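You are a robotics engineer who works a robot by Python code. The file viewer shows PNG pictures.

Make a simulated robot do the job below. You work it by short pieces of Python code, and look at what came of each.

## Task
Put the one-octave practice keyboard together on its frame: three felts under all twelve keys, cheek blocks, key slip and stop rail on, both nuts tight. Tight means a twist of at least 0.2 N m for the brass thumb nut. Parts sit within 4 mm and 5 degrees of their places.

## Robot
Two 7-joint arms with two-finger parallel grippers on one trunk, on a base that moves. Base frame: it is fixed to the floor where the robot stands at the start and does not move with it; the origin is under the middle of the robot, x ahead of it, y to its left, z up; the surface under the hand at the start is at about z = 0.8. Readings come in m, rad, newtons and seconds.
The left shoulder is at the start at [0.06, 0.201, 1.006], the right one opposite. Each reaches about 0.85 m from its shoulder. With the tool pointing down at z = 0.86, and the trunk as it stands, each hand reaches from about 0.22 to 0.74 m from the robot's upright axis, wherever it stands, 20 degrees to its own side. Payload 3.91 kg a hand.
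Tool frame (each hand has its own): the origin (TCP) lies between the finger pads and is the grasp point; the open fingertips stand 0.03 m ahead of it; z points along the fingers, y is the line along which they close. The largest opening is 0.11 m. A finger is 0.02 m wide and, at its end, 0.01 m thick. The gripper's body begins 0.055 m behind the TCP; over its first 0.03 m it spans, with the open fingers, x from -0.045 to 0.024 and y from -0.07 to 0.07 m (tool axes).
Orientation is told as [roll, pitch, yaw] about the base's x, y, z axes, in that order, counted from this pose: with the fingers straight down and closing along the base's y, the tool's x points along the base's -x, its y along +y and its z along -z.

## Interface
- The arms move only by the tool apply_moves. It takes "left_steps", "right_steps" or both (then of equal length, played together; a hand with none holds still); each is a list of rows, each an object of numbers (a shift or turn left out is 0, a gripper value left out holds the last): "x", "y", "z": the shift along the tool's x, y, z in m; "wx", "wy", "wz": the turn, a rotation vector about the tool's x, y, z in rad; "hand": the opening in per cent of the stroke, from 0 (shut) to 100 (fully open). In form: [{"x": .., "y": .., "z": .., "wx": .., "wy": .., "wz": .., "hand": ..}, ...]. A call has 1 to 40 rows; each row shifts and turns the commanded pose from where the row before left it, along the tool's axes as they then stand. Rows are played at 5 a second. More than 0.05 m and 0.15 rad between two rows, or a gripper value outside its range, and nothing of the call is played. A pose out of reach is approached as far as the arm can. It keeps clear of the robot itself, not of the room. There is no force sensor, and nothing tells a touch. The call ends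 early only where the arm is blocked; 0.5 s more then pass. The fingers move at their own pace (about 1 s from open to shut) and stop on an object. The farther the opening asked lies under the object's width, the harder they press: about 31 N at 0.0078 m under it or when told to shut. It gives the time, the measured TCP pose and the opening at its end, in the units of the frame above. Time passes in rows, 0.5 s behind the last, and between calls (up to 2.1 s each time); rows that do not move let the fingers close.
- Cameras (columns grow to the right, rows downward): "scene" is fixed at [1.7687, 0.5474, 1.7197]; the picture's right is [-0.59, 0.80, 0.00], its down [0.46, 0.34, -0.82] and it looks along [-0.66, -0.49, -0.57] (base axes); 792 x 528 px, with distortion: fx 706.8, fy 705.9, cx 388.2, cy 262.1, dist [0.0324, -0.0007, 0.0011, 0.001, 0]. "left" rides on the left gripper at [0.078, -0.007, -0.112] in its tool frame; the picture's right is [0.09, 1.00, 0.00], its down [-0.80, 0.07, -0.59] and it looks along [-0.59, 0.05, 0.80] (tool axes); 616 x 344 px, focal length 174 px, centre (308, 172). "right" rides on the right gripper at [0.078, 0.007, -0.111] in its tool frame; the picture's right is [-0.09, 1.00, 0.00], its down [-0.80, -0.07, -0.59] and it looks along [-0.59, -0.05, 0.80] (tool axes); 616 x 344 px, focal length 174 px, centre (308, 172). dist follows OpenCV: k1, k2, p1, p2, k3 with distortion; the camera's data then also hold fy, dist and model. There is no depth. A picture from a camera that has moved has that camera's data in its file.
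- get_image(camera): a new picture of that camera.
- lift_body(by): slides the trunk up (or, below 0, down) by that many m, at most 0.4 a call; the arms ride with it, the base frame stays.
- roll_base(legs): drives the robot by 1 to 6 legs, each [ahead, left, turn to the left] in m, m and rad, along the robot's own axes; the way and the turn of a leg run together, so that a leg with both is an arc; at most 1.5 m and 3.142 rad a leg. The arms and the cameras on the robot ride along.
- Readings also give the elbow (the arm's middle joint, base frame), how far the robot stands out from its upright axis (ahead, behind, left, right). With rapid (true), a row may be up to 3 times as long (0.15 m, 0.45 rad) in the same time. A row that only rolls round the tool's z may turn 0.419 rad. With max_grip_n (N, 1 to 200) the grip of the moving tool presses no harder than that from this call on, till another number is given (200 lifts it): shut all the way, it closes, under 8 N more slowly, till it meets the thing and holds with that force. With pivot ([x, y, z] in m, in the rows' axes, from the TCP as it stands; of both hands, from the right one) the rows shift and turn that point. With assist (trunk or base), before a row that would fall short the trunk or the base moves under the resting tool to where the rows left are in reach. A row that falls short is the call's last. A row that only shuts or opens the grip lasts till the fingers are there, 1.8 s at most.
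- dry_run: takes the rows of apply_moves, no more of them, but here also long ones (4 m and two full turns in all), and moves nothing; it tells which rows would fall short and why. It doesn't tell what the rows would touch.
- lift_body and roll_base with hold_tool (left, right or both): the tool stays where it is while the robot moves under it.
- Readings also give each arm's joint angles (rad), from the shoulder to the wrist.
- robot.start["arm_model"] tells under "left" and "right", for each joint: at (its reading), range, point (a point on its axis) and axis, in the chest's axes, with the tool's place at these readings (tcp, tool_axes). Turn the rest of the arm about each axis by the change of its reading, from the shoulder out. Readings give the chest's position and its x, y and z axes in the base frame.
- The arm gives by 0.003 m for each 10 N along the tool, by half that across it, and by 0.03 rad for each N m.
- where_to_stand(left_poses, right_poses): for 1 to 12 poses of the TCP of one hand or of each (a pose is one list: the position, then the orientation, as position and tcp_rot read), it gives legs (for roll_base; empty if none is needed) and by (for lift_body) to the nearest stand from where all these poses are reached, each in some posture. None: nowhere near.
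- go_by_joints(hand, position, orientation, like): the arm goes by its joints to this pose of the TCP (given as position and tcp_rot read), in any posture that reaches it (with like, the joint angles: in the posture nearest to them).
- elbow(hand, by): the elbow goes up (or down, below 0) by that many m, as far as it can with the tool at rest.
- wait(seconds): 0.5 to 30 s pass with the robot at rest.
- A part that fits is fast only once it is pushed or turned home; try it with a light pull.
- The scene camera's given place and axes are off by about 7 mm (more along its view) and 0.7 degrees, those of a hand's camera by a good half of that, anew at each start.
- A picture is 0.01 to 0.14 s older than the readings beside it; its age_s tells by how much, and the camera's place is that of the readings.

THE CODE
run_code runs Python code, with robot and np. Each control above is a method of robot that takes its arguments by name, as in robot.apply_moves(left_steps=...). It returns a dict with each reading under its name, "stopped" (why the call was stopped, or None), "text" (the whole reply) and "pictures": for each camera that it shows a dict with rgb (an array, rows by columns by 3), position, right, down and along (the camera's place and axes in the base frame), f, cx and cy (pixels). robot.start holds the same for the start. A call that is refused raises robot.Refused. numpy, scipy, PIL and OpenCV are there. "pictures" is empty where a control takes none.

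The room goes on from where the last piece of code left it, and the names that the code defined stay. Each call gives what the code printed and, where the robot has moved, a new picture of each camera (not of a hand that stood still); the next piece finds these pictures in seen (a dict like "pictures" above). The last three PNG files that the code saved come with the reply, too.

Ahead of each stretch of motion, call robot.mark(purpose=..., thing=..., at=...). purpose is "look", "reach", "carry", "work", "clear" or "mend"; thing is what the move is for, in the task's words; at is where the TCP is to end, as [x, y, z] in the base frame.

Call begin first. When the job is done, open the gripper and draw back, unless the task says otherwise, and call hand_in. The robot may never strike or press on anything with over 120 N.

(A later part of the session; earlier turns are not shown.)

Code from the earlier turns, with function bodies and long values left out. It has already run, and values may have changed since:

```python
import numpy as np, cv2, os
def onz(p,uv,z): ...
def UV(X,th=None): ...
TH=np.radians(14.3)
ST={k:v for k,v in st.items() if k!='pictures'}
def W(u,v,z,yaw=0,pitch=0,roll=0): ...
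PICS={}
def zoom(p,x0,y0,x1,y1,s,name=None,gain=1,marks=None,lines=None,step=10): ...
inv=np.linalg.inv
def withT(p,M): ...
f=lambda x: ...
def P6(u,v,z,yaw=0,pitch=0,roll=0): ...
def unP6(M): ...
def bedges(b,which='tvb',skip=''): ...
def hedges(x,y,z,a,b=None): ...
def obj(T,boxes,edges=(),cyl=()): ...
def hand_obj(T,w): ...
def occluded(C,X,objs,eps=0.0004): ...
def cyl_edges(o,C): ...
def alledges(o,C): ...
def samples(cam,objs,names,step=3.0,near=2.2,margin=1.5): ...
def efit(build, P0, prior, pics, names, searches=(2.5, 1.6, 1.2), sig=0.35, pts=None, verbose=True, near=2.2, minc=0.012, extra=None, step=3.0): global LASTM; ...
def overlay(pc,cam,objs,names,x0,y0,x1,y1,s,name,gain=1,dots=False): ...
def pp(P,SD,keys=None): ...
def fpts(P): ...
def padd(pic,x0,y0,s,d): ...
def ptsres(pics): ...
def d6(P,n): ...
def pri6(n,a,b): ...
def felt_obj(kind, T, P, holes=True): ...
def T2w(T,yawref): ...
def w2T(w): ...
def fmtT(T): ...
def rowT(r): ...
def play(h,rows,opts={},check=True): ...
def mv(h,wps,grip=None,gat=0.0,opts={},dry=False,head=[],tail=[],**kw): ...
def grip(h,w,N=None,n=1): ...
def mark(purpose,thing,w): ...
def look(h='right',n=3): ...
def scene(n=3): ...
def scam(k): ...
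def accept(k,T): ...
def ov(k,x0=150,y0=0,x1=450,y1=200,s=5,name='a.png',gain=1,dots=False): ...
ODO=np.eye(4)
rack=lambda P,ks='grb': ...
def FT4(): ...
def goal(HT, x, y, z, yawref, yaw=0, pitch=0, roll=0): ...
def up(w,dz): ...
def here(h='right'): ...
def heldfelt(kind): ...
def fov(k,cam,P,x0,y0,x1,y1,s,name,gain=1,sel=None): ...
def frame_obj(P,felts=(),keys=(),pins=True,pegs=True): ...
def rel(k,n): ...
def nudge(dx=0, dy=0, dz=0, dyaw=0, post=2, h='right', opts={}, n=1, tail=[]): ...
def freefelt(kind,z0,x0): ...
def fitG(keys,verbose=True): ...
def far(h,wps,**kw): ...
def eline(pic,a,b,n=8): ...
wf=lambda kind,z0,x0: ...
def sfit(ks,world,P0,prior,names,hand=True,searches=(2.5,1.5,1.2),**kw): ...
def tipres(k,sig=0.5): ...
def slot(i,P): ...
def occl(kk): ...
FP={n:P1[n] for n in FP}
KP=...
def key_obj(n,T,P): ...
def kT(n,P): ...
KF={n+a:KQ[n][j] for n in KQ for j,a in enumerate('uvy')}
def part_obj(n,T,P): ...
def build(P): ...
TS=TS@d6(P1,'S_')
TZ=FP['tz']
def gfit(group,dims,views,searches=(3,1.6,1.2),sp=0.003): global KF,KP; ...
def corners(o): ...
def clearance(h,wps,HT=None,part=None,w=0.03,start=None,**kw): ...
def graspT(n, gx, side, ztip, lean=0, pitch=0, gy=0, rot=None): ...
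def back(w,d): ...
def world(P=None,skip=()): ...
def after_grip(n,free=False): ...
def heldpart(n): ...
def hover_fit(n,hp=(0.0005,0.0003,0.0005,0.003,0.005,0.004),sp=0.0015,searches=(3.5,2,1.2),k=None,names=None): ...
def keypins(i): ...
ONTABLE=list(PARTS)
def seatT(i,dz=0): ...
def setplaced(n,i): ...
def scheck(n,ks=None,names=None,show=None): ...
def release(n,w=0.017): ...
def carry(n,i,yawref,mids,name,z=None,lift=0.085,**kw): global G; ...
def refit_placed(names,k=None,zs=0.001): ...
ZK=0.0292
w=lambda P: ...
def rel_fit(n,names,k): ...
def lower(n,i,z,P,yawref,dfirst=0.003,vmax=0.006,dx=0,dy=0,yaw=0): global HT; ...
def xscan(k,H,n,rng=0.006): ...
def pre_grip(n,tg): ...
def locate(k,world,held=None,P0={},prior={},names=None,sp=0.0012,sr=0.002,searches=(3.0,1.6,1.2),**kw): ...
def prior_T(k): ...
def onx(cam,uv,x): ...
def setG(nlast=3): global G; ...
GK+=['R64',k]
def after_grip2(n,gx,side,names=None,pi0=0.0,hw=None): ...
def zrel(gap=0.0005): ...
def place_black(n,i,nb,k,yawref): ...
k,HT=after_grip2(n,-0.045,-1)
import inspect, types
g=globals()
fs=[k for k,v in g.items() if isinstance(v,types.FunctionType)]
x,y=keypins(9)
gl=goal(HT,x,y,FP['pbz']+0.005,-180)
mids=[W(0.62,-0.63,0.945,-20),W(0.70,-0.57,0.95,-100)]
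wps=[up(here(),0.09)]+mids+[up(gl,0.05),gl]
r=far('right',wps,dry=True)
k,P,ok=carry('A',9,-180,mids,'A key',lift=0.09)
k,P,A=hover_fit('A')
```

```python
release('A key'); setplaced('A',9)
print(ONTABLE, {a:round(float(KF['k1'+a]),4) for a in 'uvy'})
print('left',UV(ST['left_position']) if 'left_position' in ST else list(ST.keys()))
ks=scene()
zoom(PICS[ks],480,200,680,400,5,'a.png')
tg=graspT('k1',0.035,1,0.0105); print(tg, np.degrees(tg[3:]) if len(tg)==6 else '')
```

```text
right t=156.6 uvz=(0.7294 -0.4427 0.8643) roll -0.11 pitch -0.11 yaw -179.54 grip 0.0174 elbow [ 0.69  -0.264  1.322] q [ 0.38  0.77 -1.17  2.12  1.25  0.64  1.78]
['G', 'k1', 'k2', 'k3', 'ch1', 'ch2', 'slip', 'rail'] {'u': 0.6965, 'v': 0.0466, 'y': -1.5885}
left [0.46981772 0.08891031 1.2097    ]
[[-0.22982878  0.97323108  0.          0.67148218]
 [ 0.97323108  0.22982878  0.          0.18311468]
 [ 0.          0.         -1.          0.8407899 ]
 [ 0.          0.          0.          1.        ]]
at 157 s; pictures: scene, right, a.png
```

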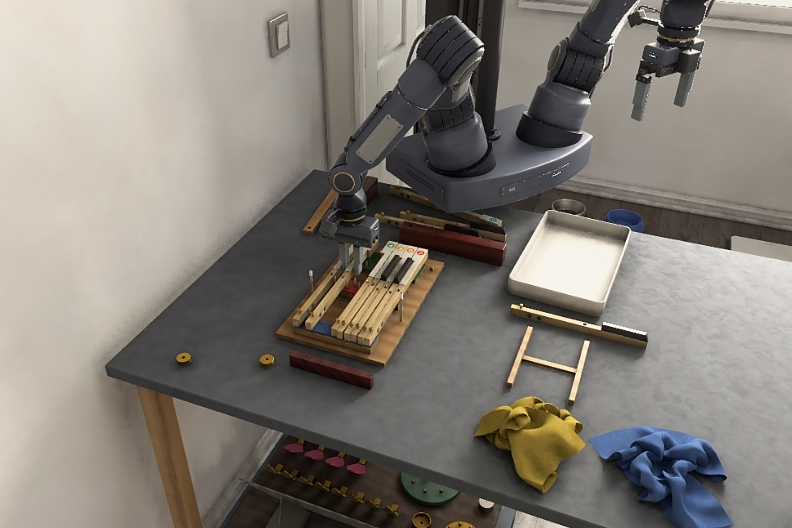

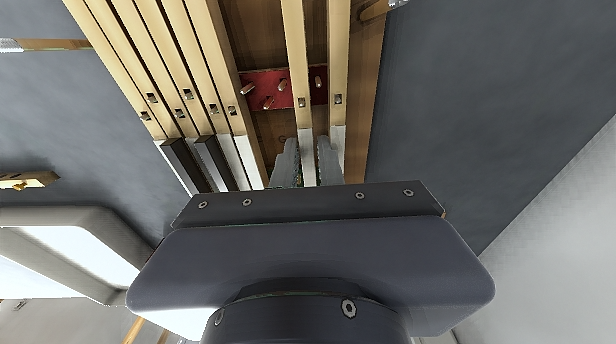

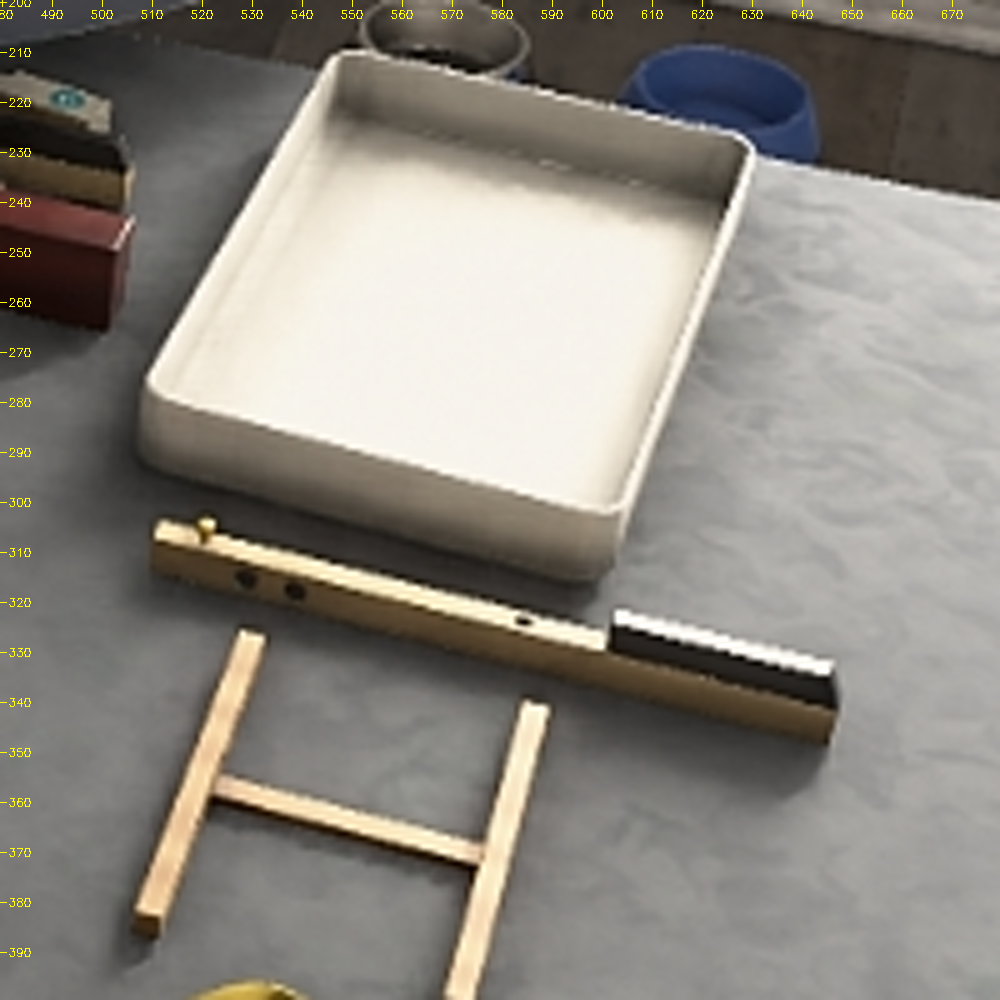

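```python
import cv2
cs=scam(ks); print({a:(np.round(b,4) if a!='rgb' and not isinstance(b,str) else '') for a,b in cs.items() if a in('position','right','down','along','f','fy','cx','cy','dist')})
def bp(c,uv,z):
    uv=np.atleast_2d(np.array(uv,float))
    K=np.array([[c['f'],0,c['cx']],[0,c.get('fy',c['f']),c['cy']],[0,0,1]]); d=np.array(c.get('dist',[0]*5),float)
    q=cv2.undistortPoints(uv.reshape(-1,1,2),K,d).reshape(-1,2)
    D=q[:,:1]*np.array(c['right'])+q[:,1:]*np.array(c['down'])+np.array(c['along']); C=np.array(c['position'])
    return C+D*((z-C[2])/D[:,2])[:,None]
print([np.round(UV(p),4) for p in bp(cs,[(515,295.5),(555,306),(595,315.5)],TZ)])
print([np.round(UV(p),4) for p in bp(cs,[(584,323.5)],TZ+0.0164)])
print([np.round(UV(p),4) for p in bp(cs,[(529,326),(587,341)],TZ+0.01)])
tgw=T2w(tg,TH-np.pi/2); print(fmtT(tg))
wps=[up(here(),0.07),W(0.73,-0.25,0.955,-140),up(tgw,0.07),up(tgw,0.025)]
setG(); print(clearance('right',wps,w=0.028)); far('right',wps,dry=True)
```

```text
{'position': array([1.7593, 0.5471, 1.7133]), 'right': array([-0.5947,  0.8039,  0.    ]), 'down': array([ 0.4568,  0.3379, -0.8229]), 'along': array([-0.6615, -0.4894, -0.5682]), 'f': np.float64(706.8), 'cx': np.float64(388.2), 'cy': np.float64(262.1), 'fy': np.float64(705.9), 'dist': array([ 0.0324, -0.0007,  0.0011,  0.001 ,  0.    ])}
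[array([ 0.6297, -0.1073,  0.8003]), array([ 0.6335, -0.0218,  0.8003]), array([0.6339, 0.0596, 0.8003])]
[array([0.6894, 0.0441, 0.8167])]
[array([ 0.7304, -0.0554,  0.8103]), array([0.7324, 0.0579, 0.8103])]
(0.6959 0.0116 0.8408) r0.00 p0.00 y-91.01
clear {'wall': 0.284, 'chest': 0.162, 'stud': 0.075}
{'wall': np.float64(0.2835623389166402), 'chest': np.float64(0.1622229899681743), 'stud': np.float64(0.07460337661497247)}
16 every row is in reach
at 157 s; pictures: scene
```

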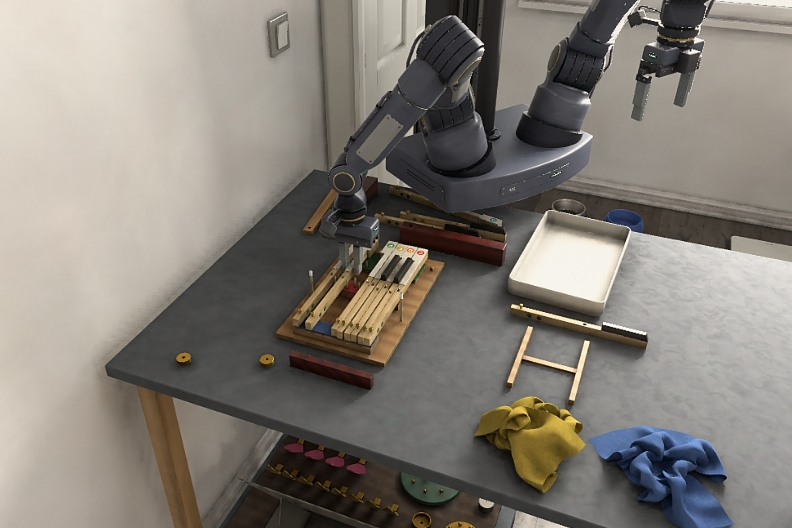

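```python
for u0 in (0.6965,0.6894):
    P,SD=sfit(ks,lambda P:{**world(skip=['k1']),'k1':part_obj('k1',P6(P['u'],P['v'],TZ,P['y']),KP)},dict(u=u0,v=0.0455,y=KF['k1y']),dict(u=0.006,v=0.006,y=0.03),['fr','k1'],searches=(3,2,1.2)); pp(P,SD,['u','v','y'])
ov(ks,490,280,670,370,8)
```

```text
S79/fr n180 0.36px S79/k1 n155 0.36px
u 697.1±0.4  v 46.8±0.3  y -1586.8±3.3
S79/fr n180 0.37px S79/k1 n155 0.36px
u 697.1±0.4  v 46.8±0.3  y -1586.8±3.3
at 157 s; pictures: a.png
```

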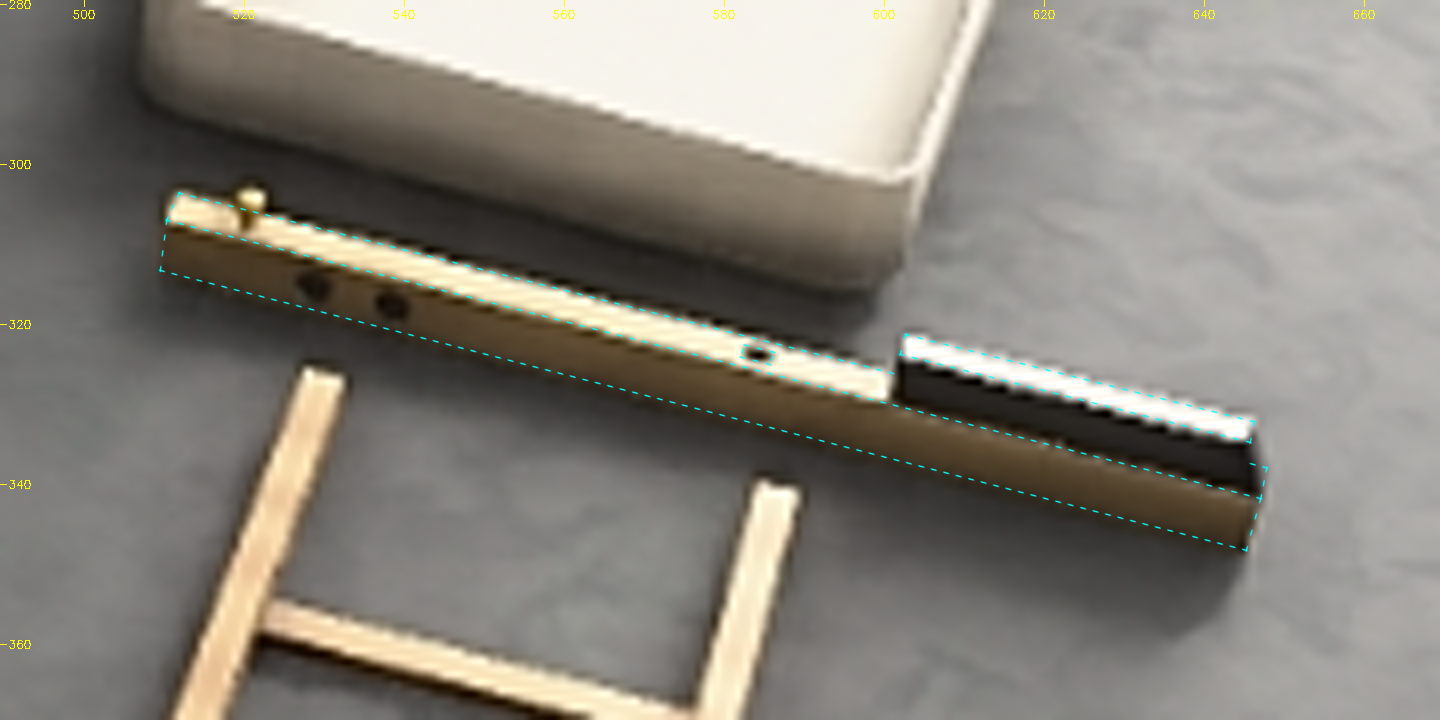

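```python
KF.update({'k1'+a:P[a] for a in 'uvy'})
cs=PICS[ks]['sc'][0]; print([np.round(UV(p),4) for p in bp(cs,[(584,323.5)],TZ+0.0164)])
n='k1'; tg=graspT(n,0.035,1,0.0105); tgw=T2w(tg,TH-np.pi/2)
wps=[up(here(),0.07),W(0.73,-0.25,0.955,-140),up(tgw,0.07),up(tgw,0.022)]
mark('reach','black key (A sharp)',tgw); far('right',wps,grip=0.028,gat=0.4,post=2)
k=pre_grip(n,tg); ov(k,130,0,490,240,4)
```

```text
[array([0.6895, 0.0443, 0.8167])]
right t=160.4 uvz=(0.6963 0.0130 0.8664) roll -0.11 pitch 0.06 yaw -91.02 grip 0.0286 elbow [ 0.489 -0.069  1.294] q [-0.54  1.2  -0.99  1.61  0.83  0.78  1.93]
R80/k1 n184 0.29px
u 696.6±0.8  v 46.3±0.8  y -1588.5±2.2  c0 0.7±0.8  c1 0.7±0.8  c2 -1.3±1.0  c3 -0.2±1.9  c4 -0.2±2.0  c5 -0.4±1.8
R80 vis (0.6972 0.0128 0.8670) r-0.11 p0.07 y-90.99 | read-vis [-0.6 -0.7  0.4  0.9  0.6  0.9] pred-vis [-1.1 -0.7  4.2 -1.8 -1.2 -1.2]
tips in part frame [33.4  1.2 36.7]
at 160 s; pictures: scene, right, a.png
```

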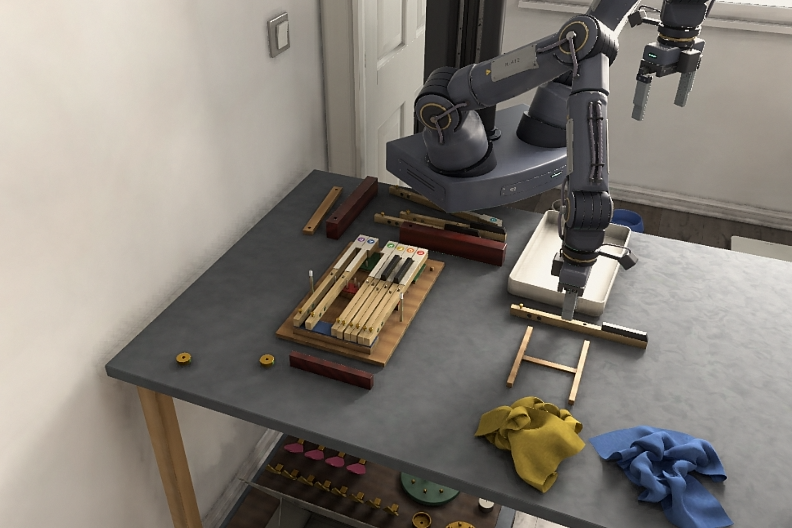

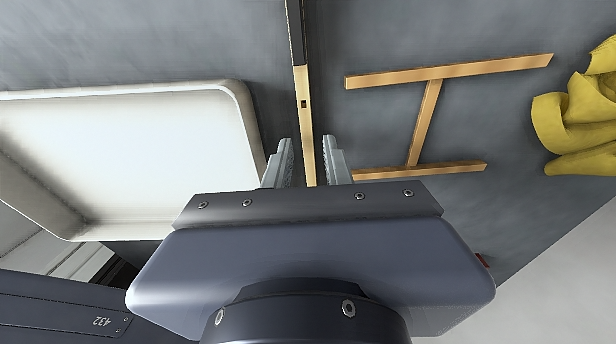

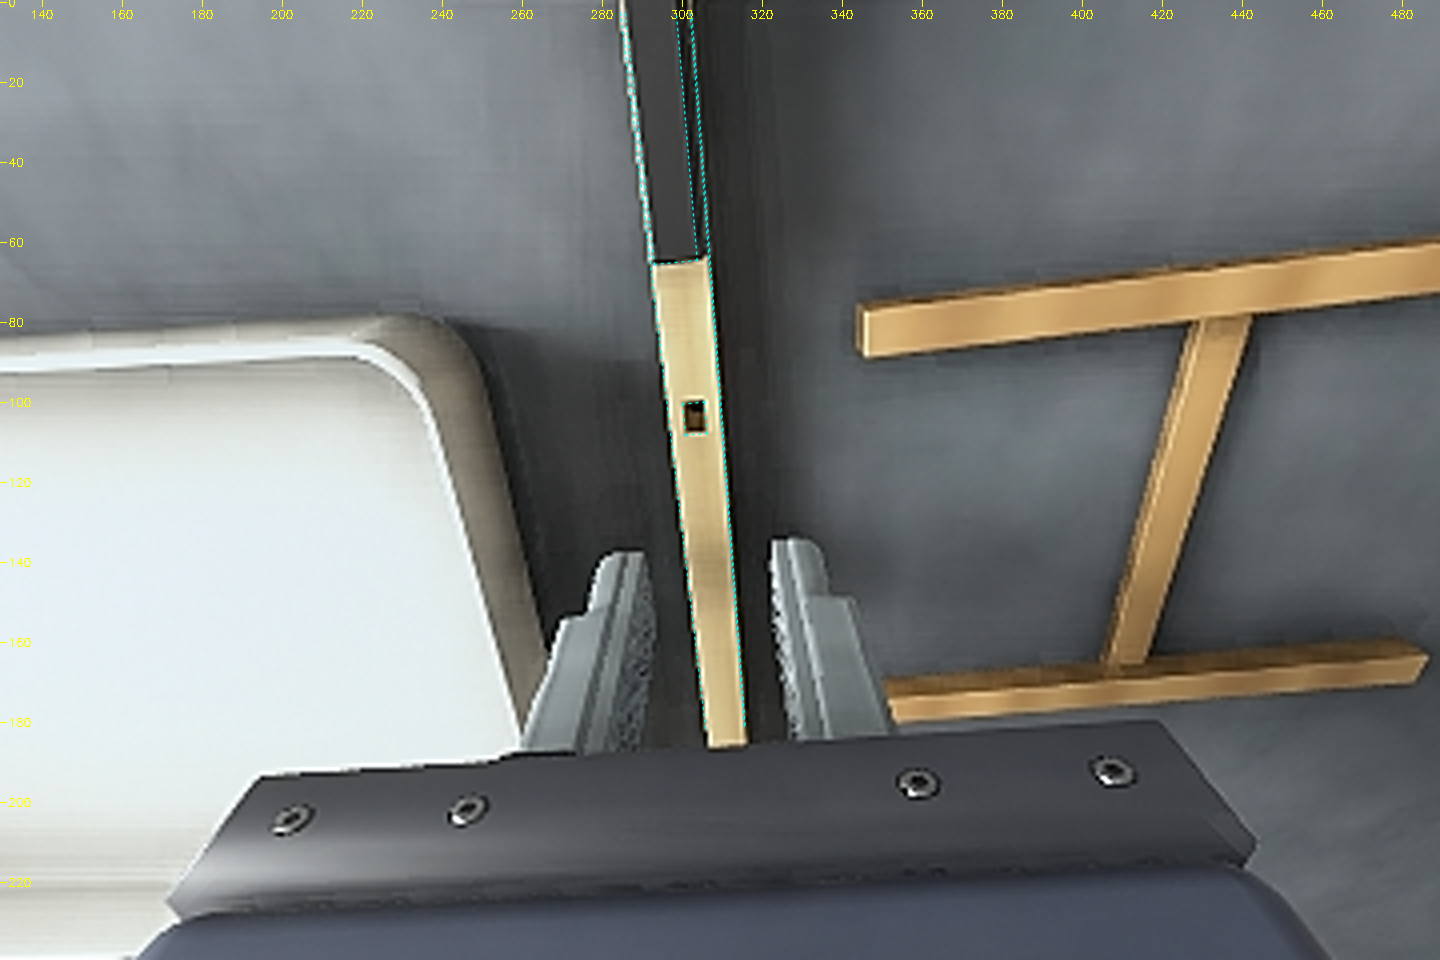

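```python
tg=graspT(n,0.035,1,0.0105); tgw=T2w(tg,TH-np.pi/2)
mv('right',[tgw],vmax=0.012,post=1,tail=[dict(hand=0.0)])
k,HT=after_grip2(n,0.035,1); print(np.round(HT,4)); print(zrel()); ov(k,130,0,490,240,4)
print(sorted(fs))
```

```text
right t=162.6 uvz=(0.6931 0.0109 0.8377) roll 0.23 pitch 0.06 yaw -90.90 grip 0.0110 elbow [ 0.493 -0.056  1.276] q [-0.51  1.25 -0.96  1.61  0.88  0.72  1.9 ]
xscan -0.8 mm score 3.14
R81/k1 n148 0.31px
x 0.3±0.2  y -0.4±0.1  z 39.9±0.6  ro 1.3±3.8  pi 1.0±5.0  ya -2.7±2.0  c0 0.0±1.2  c1 0.0±1.2  c2 -1.2±0.7  c3 0.0±2.0  c4 -0.3±2.0  c5 -0.0±2.0
R81 vis (0.6941 0.0109 0.8401) r0.20 p0.07 y-90.99 | read-vis [-0.1 -0.6  1.8 -1.2  0.8 -0.1] pred-vis [ 0.4  1.8 -0.7  3.4 -1.1  0.4]
xscan -0.1 mm score 3.20
grip depth mm 6.5
[[-1.00e+00 -2.70e-03 -1.00e-03  3.54e-02]
 [-2.70e-03  1.00e+00 -1.30e-03 -3.00e-04]
 [ 1.00e-03 -1.30e-03 -1.00e+00  3.99e-02]
 [ 0.00e+00  0.00e+00  0.00e+00  1.00e+00]]
0.037878641174294986
['E6', 'FT4', 'P6', 'Rrpy', 'Rv', 'Rz', 'T2w', 'T4', 'UV', 'W', 'XY', 'accept', 'add', 'after_grip', 'after_grip2', 'alledges', 'back', 'bedges', 'big', 'blob', 'build', 'c2p', 'camR', 'camT', 'carry', 'chest', 'clearance', 'corners', 'crop', 'cur6', 'cyl_edges', 'd6', 'edge_meas', 'efit', 'eline', 'f', 'far', 'felt_obj', 'fimg', 'finger_res', 'fingerlines', 'fitG', 'fk', 'flines', 'fmtT', 'fov', 'fpts', 'frame_obj', 'freefelt', 'gfit', 'go', 'goal', 'graspT', 'grip', 'hand_obj', 'hedges', 'heldfelt', 'heldpart', 'here', 'hover_fit', 'jq', 'kT', 'key_obj', 'keypins', 'l6', 'least_squares', 'leg_to', 'legs2pose', 'lg', 'line_res', 'locate', 'look', 'lower', 'mark', 'meanT', 'mkpath', 'mkrows', 'mv', 'nudge', 'obj', 'occl', 'occluded', 'onx', 'onz', 'ortho', 'orthoT', 'ov', 'overlay', 'padd', 'part_obj', 'place_black', 'play', 'pose',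 'pp', 'pre_grip', 'pri6', 'prior_T', 'proj', 'ptsres', 'rack', 'ray', 'readT', 'refit_placed', 'rel', 'rel_fit', 'release', 'rowT', 'rows_from', 'rpyR', 'run_ba', 'samp', 'samples', 'scam', 'scene', 'scheck', 'seatT', 'seg_meas', 'setG', 'setplaced', 'sfit', 'show', 'slot', 'snap', 'sweep', 'tcpT', 'tf', 'tipres', 'toolcam', 'tri', 'unP6', 'up', 'upd', 'w', 'w2T', 'wf', 'withT', 'world', 'wts', 'xscan', 'zoom', 'zrel']
at 163 s; pictures: scene, right, a.png
```

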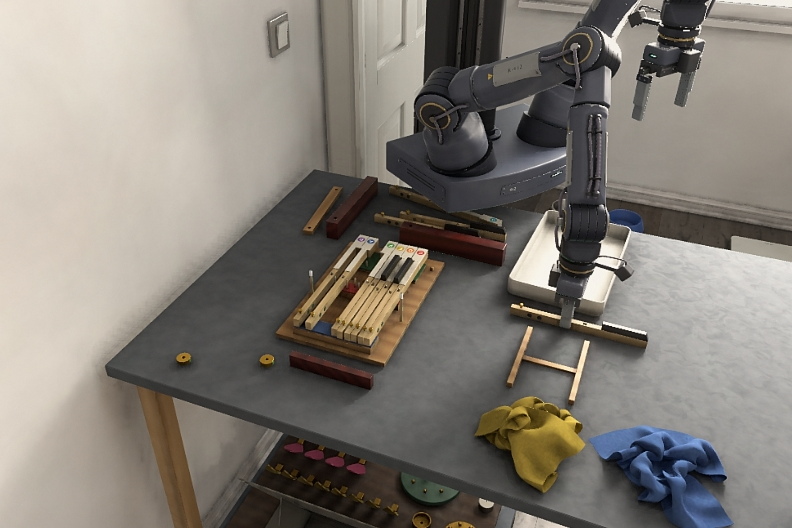

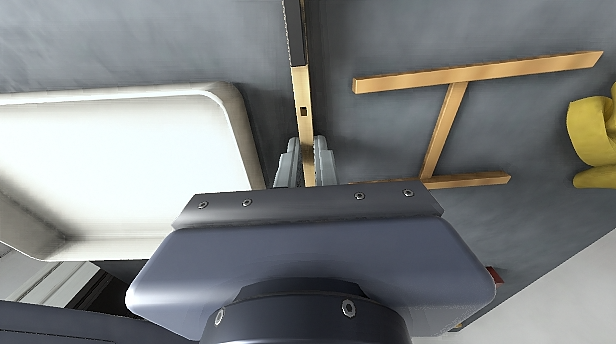

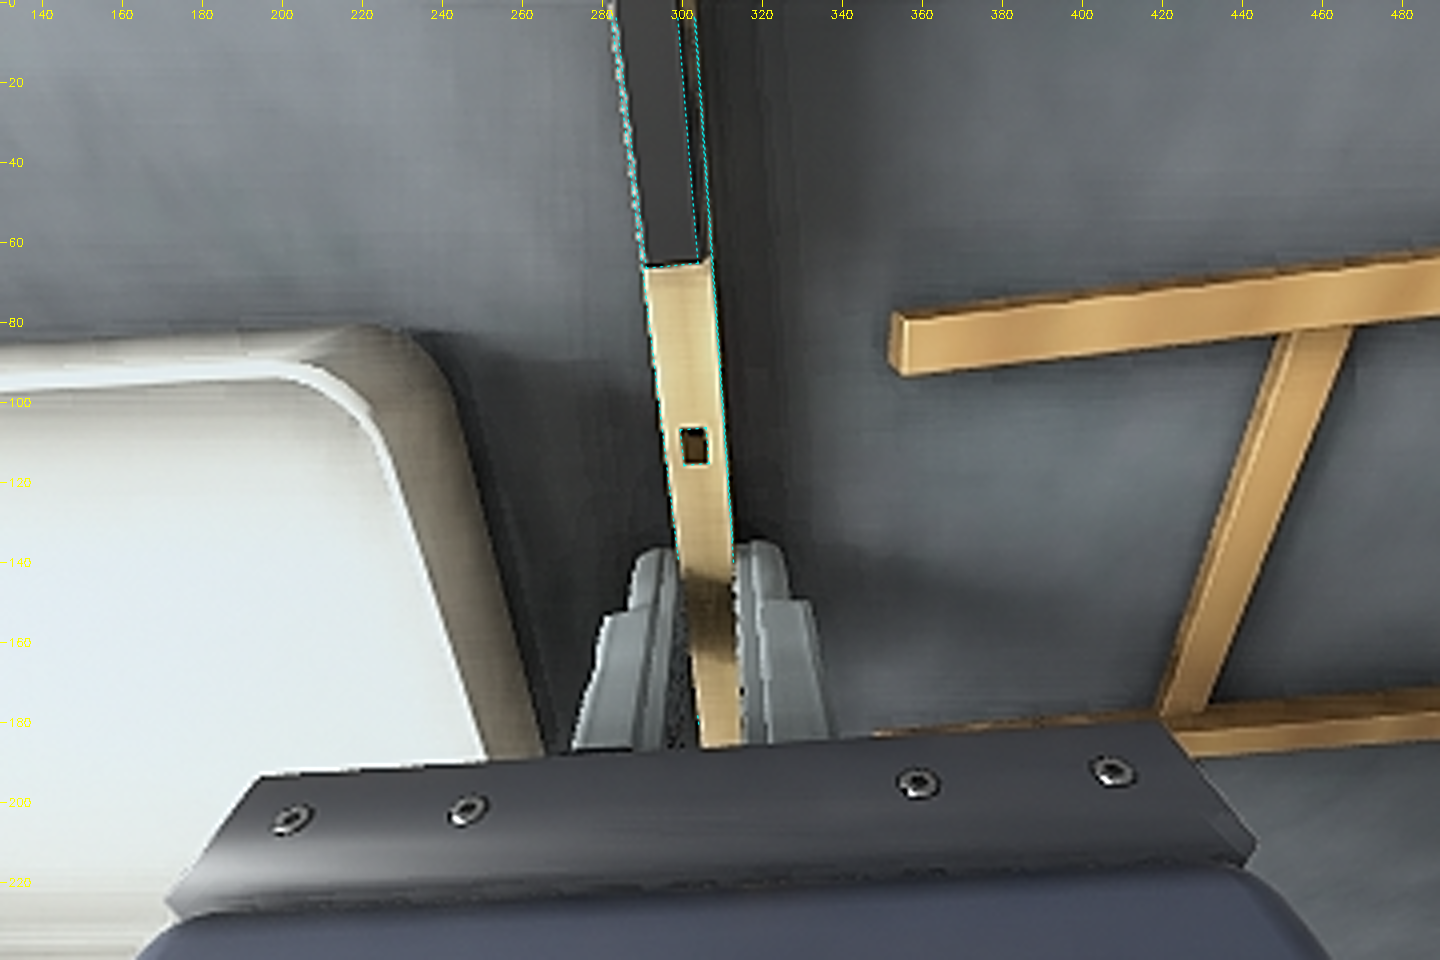

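```python
setG()
mids=[W(0.76,-0.19,0.955,-50)]
k,P,ok=carry('k1',10,0,mids,'black key (A sharp)',lift=0.095); print(ok)
P,ya,dy=place_black('k1',10,['A','B'],k,0)
ov(k,130,0,490,240,4)
```

```text
goal (0.8193 -0.4542 0.8961) r-0.08 p-0.06 y0.45
clear {'wall': 0.273, 'chest': 0.148, 'stud': 0.014}
right t=166.5 uvz=(0.8211 -0.4536 0.8939) roll 0.11 pitch 0.06 yaw 0.77 grip 0.0110 elbow [ 0.669 -0.363  1.36 ] q [ 0.74  0.52 -0.65  1.8   0.37  0.6  -0.57]
R82/F n158 0.39px R82/E n86 0.20px R82/B n54 0.42px R82/r n12 0.20px R82/k1 n58 0.30px R82/k4 n101 0.39px R82/k5 n81 0.37px R82/fr n153 0.37px R82/A n55 0.38px R82/C n62 0.51px R82/D n73 0.25px
h0 0.1±0.2  h1 0.4±0.1  h2 -0.2±0.4  h3 -1.9±2.9  h4 2.9±4.4  h5 -3.3±2.2  c0 -0.1±0.1  c1 -0.4±0.1  c2 -0.3±0.2  c3 -1.5±1.1  c4 1.4±1.3  c5 -0.3±0.5
R82 vis (0.8199 -0.4547 0.8955) r0.17 p0.14 y0.62 | read-vis [-0.   0.4  0.6  0.6 -0.6 -0.6] pred-vis [ 0.6  0.5 -0.6  4.3 -3.5  3.1]
k1 in frame: xyz mm [ 15.46 -61.91  55.17] rpy mrad [ 2.4  6.4 -0.2]
err mm [0.53 0.01]
True
R82/F n157 0.36px R82/E n84 0.21px R82/B n54 0.21px R82/r n12 0.21px R82/k1 n59 0.30px R82/k4 n100 0.36px R82/k5 n80 0.37px R82/fr n152 0.44px R82/A n55 0.27px R82/C n63 0.46px R82/D n73 0.25px
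h0 0.1±0.2  h1 0.4±0.1  h2 -0.2±0.4  h3 -1.9±2.9  h4 2.9±4.4  h5 -3.2±2.2  A_0 -0.6±0.1  A_1 -0.2±0.1  A_2 0.0±0.4  A_5 1.4±3.1  B_0 -0.0±0.2  B_1 -0.4±0.1  B_2 0.1±0.4  B_5 4.1±3.1
R82 vis (0.8198 -0.4549 0.8958) r0.16 p0.14 y0.62 | read-vis [-0.1  0.6  1.   0.4 -0.6 -0.6] pred-vis [ 0.5  0.7 -0.2  4.1 -3.5  3. ]
k1 in frame: xyz mm [ 15.38 -62.11  55.53] rpy mrad [ 2.2  6.4 -0.1]
R82/F n157 0.36px R82/E n85 0.20px R82/B n54 0.21px R82/r n12 0.21px R82/k1 n59 0.30px R82/k4 n101 0.37px R82/k5 n80 0.38px R82/fr n152 0.45px R82/A n55 0.27px R82/C n63 0.46px R82/D n73 0.25px
h0 0.1±0.2  h1 0.4±0.1  h2 -0.2±0.4  h3 -1.9±2.9  h4 2.9±4.4  h5 -3.2±2.2  A_0 -0.5±0.1  A_1 -0.2±0.1  A_2 0.0±0.4  A_5 1.5±3.1  B_0 0.0±0.2  B_1 -0.4±0.1  B_2 0.1±0.4  B_5 4.2±3.1
R82 vis (0.8198 -0.4549 0.8958) r0.16 p0.15 y0.63 | read-vis [-0.1  0.5  1.   0.4 -0.9 -0.5] pred-vis [ 0.5  0.6 -0.2  4.1 -3.7  3.1]
k1 in frame: xyz mm [ 15.4  -62.11  55.52] rpy mrad [ 2.2  6.6 -0. ]
neighbours: yaw 2.9 mrad dy -0.33 mm
at 167 s; pictures: scene, right, a.png
```

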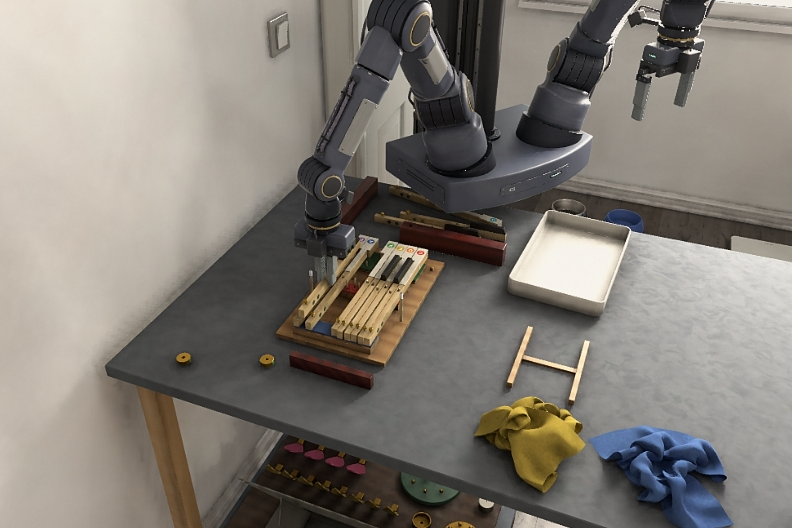

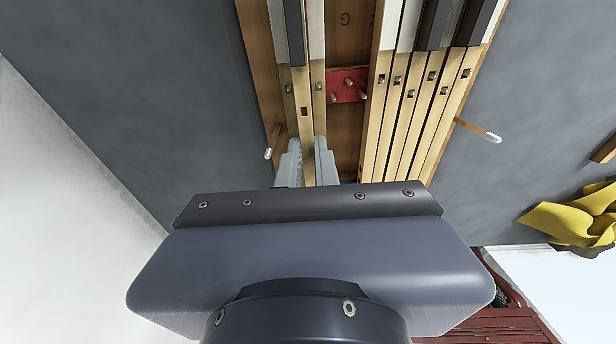

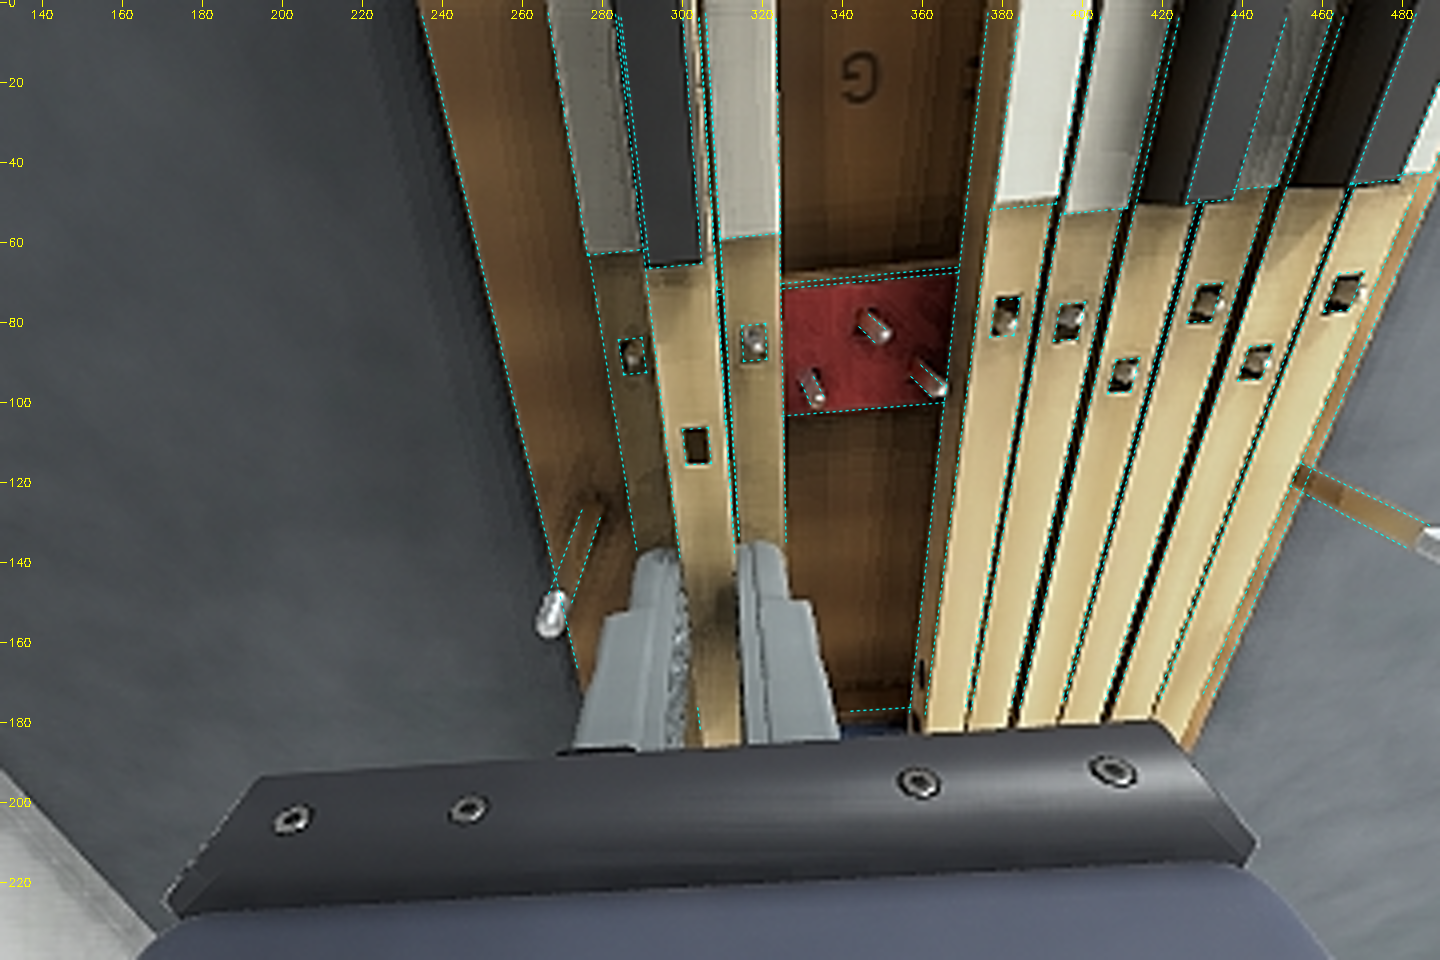

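```python
mark('carry','black key (A sharp)',up(here(),-0.018))
HT=HT@d6(P,'h'); z=zrel(); HT=HT@inv(d6(P,'h'))
lower('k1',10,z,P,0,dfirst=0.0015,dx=0.0003,vmax=0.005,dy=dy,yaw=ya)
k,P,A=hover_fit('k1'); print(z)
ov(k,130,0,490,240,4)
```

```text
right t=168.0 uvz=(0.8200 -0.4546 0.8787) roll 0.11 pitch 0.06 yaw 0.77 grip 0.0110 elbow [ 0.679 -0.366  1.344] q [ 0.77  0.56 -0.61  1.8   0.4   0.56 -0.59]
R83/F n168 0.38px R83/E n97 0.19px R83/B n77 0.35px R83/r n15 0.41px R83/k1 n37 0.18px R83/k4 n103 0.40px R83/k5 n90 0.50px R83/fr n111 0.36px R83/A n60 0.28px R83/C n25 0.31px R83/D n73 0.31px
h0 -0.0±0.2  h1 0.0±0.1  h2 -0.2±0.4  h3 -0.3±2.9  h4 1.7±4.4  h5 -0.1±1.7  c0 0.1±0.1  c1 0.1±0.1  c2 -0.6±0.1  c3 -2.3±1.0  c4 0.9±1.3  c5 1.6±0.5
R83 vis (0.8199 -0.4544 0.8793) r0.30 p0.17 y0.57 | read-vis [-0.2  0.   0.3  2.3 -1.1 -1.3] pred-vis [ 0.3 -0.4  1.4  2.3 -0.3 -2.5]
k1 in frame: xyz mm [ 15.49 -61.43  38.79] rpy mrad [ 4.3  8.7 -1.2]
0.03759621378548167
at 168 s; pictures: scene, right, a.png
```

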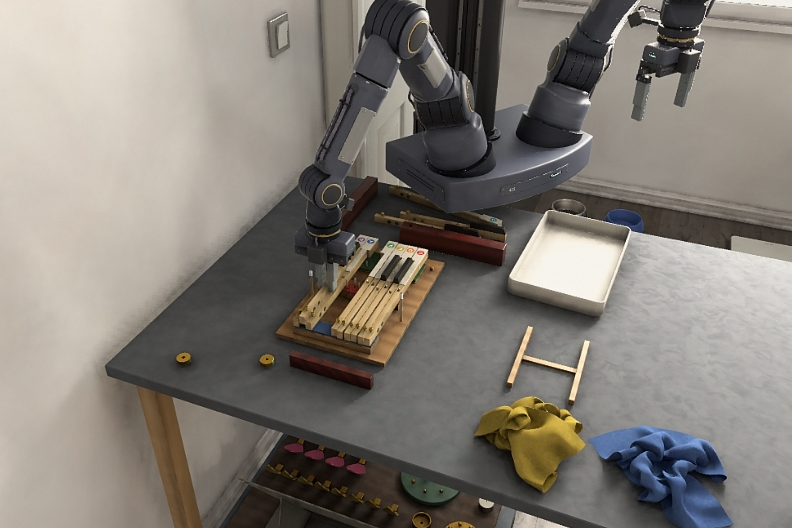

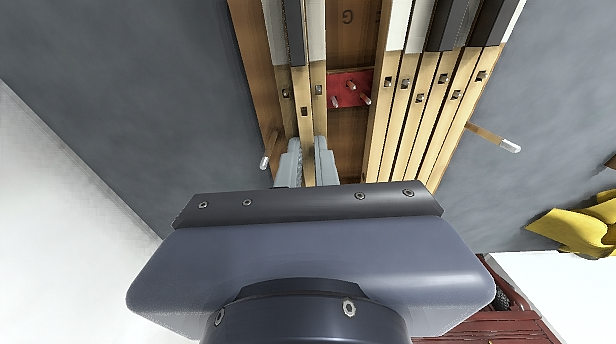

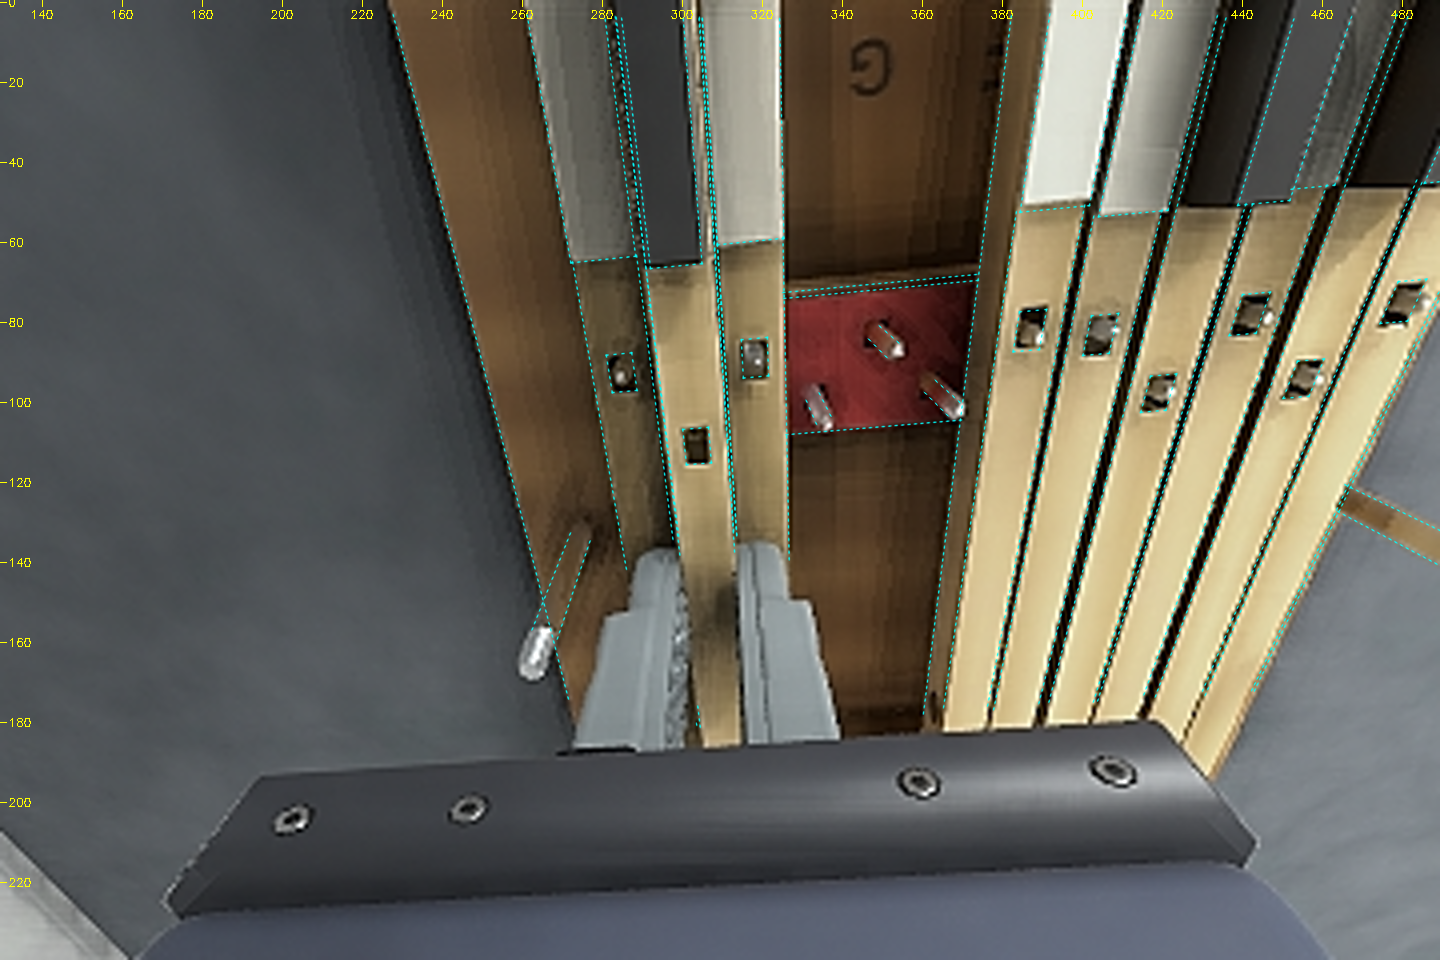

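```python
release('black key (A sharp)'); setplaced('k1',10)
k=refit_placed(['k1','A'],zs=0.004); GK.append(k)
ov(k,130,0,490,240,4)
```

```text
right t=168.8 uvz=(0.8203 -0.4534 0.8786) roll 0.11 pitch 0.11 yaw 0.77 grip 0.0173 elbow [ 0.677 -0.363  1.349] q [ 0.77  0.56 -0.62  1.8   0.39  0.56 -0.59]
R84/F n166 0.39px R84/E n98 0.20px R84/B n81 0.24px R84/r n12 0.32px R84/k1 n72 0.55px R84/k4 n104 0.39px R84/k5 n92 0.45px R84/fr n110 0.44px R84/A n78 0.24px R84/C n12 0.38px R84/D n73 0.33px
k1_0 0.7±0.2  k1_1 -0.0±0.1  k1_2 -1.8±1.2  k1_5 -14.1±2.7  A_0 -0.6±0.1  A_1 -0.4±0.1  A_2 2.2±1.0  A_5 -0.6±2.6
R84 vis (0.8196 -0.4535 0.8796) r0.19 p0.23 y0.56 | read-vis [-0.5 -0.   0.6  1.1 -1.4 -0.9] pred-vis [-0.3 -0.9  0.3 -1.9 -1.1 -0.1]
at 169 s; pictures: scene, right, a.png
```

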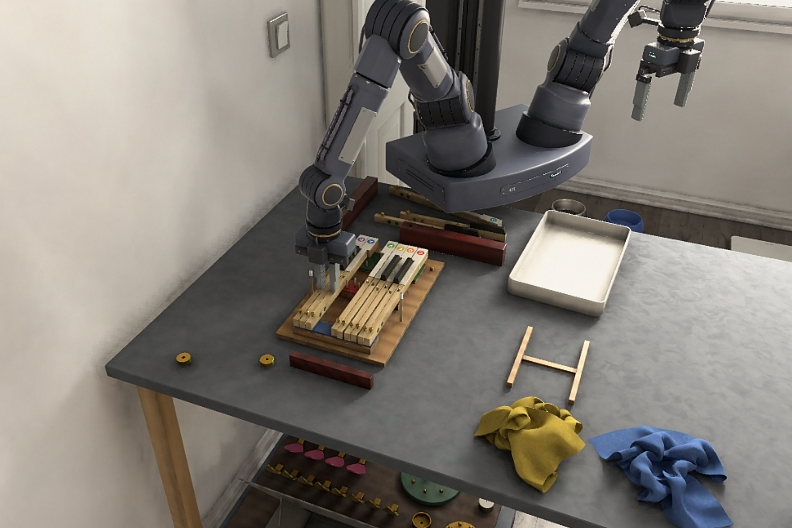

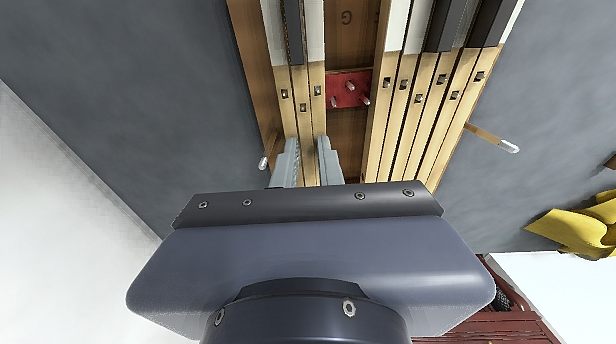

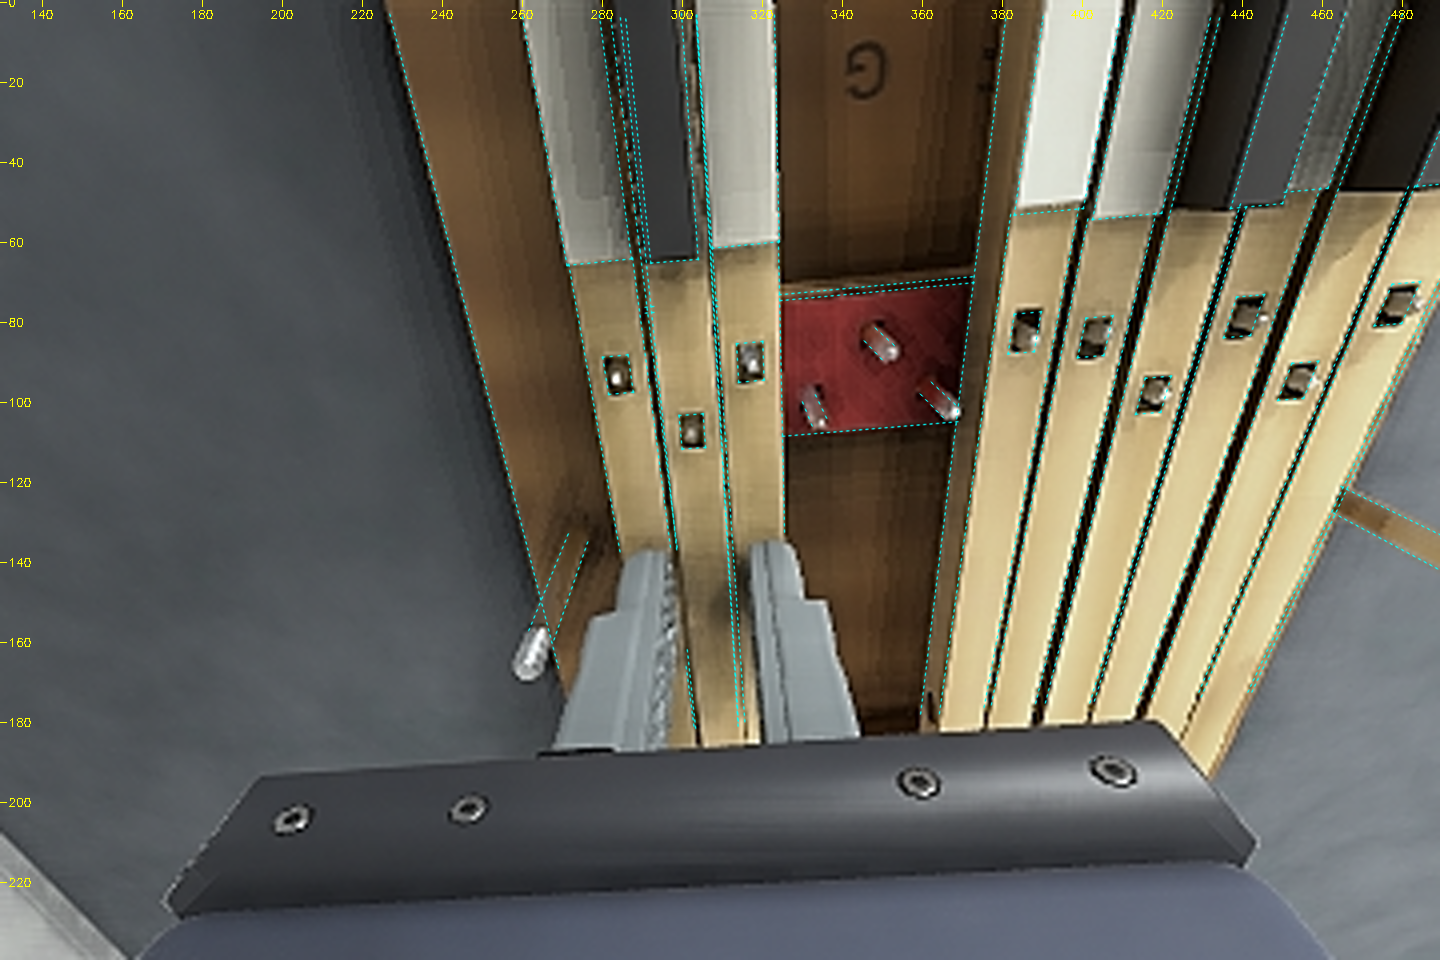

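```python
setplaced('k1',10); setplaced('A',9)
am=robot.start['arm_model']['right']; 
print(am if not isinstance(am,dict) else {a:(b if a!='joints' else [j['range'] for j in b]) for a,b in am.items()})
ks=scene(); cs=withT(PICS[ks],TS)
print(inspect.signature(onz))
for uv,z in (((584,323.5),TZ+0.0164),((567,207),0.06),((625,218),0.06),((735,245),0.0)):
    print(uv,np.round(UV(onz(cs,uv,z)),3))
print(ST.keys()); print(ODO)
```

```text
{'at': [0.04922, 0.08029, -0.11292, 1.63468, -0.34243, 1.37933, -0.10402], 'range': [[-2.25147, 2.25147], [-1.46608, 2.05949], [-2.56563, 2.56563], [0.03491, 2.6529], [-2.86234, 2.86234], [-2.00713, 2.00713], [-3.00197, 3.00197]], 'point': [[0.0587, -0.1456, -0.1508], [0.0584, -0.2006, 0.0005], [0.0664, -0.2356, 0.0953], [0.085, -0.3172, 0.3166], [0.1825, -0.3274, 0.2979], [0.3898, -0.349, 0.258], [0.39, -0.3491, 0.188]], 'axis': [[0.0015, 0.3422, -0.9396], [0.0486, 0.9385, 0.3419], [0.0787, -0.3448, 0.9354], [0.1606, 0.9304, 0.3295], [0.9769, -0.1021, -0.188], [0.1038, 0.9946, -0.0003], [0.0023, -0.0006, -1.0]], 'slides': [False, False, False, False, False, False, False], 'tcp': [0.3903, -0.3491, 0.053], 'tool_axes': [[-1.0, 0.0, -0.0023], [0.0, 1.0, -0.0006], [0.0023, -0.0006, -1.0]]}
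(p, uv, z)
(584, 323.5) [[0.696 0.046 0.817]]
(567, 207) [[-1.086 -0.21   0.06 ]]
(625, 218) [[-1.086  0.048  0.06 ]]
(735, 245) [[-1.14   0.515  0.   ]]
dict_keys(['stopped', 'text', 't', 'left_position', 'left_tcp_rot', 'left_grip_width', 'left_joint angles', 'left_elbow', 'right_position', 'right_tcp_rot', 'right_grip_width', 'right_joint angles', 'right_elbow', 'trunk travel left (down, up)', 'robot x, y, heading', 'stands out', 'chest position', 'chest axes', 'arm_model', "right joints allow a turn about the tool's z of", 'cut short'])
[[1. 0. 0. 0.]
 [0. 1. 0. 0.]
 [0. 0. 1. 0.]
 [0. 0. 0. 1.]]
at 169 s; pictures: none, as the robot has not moved
```

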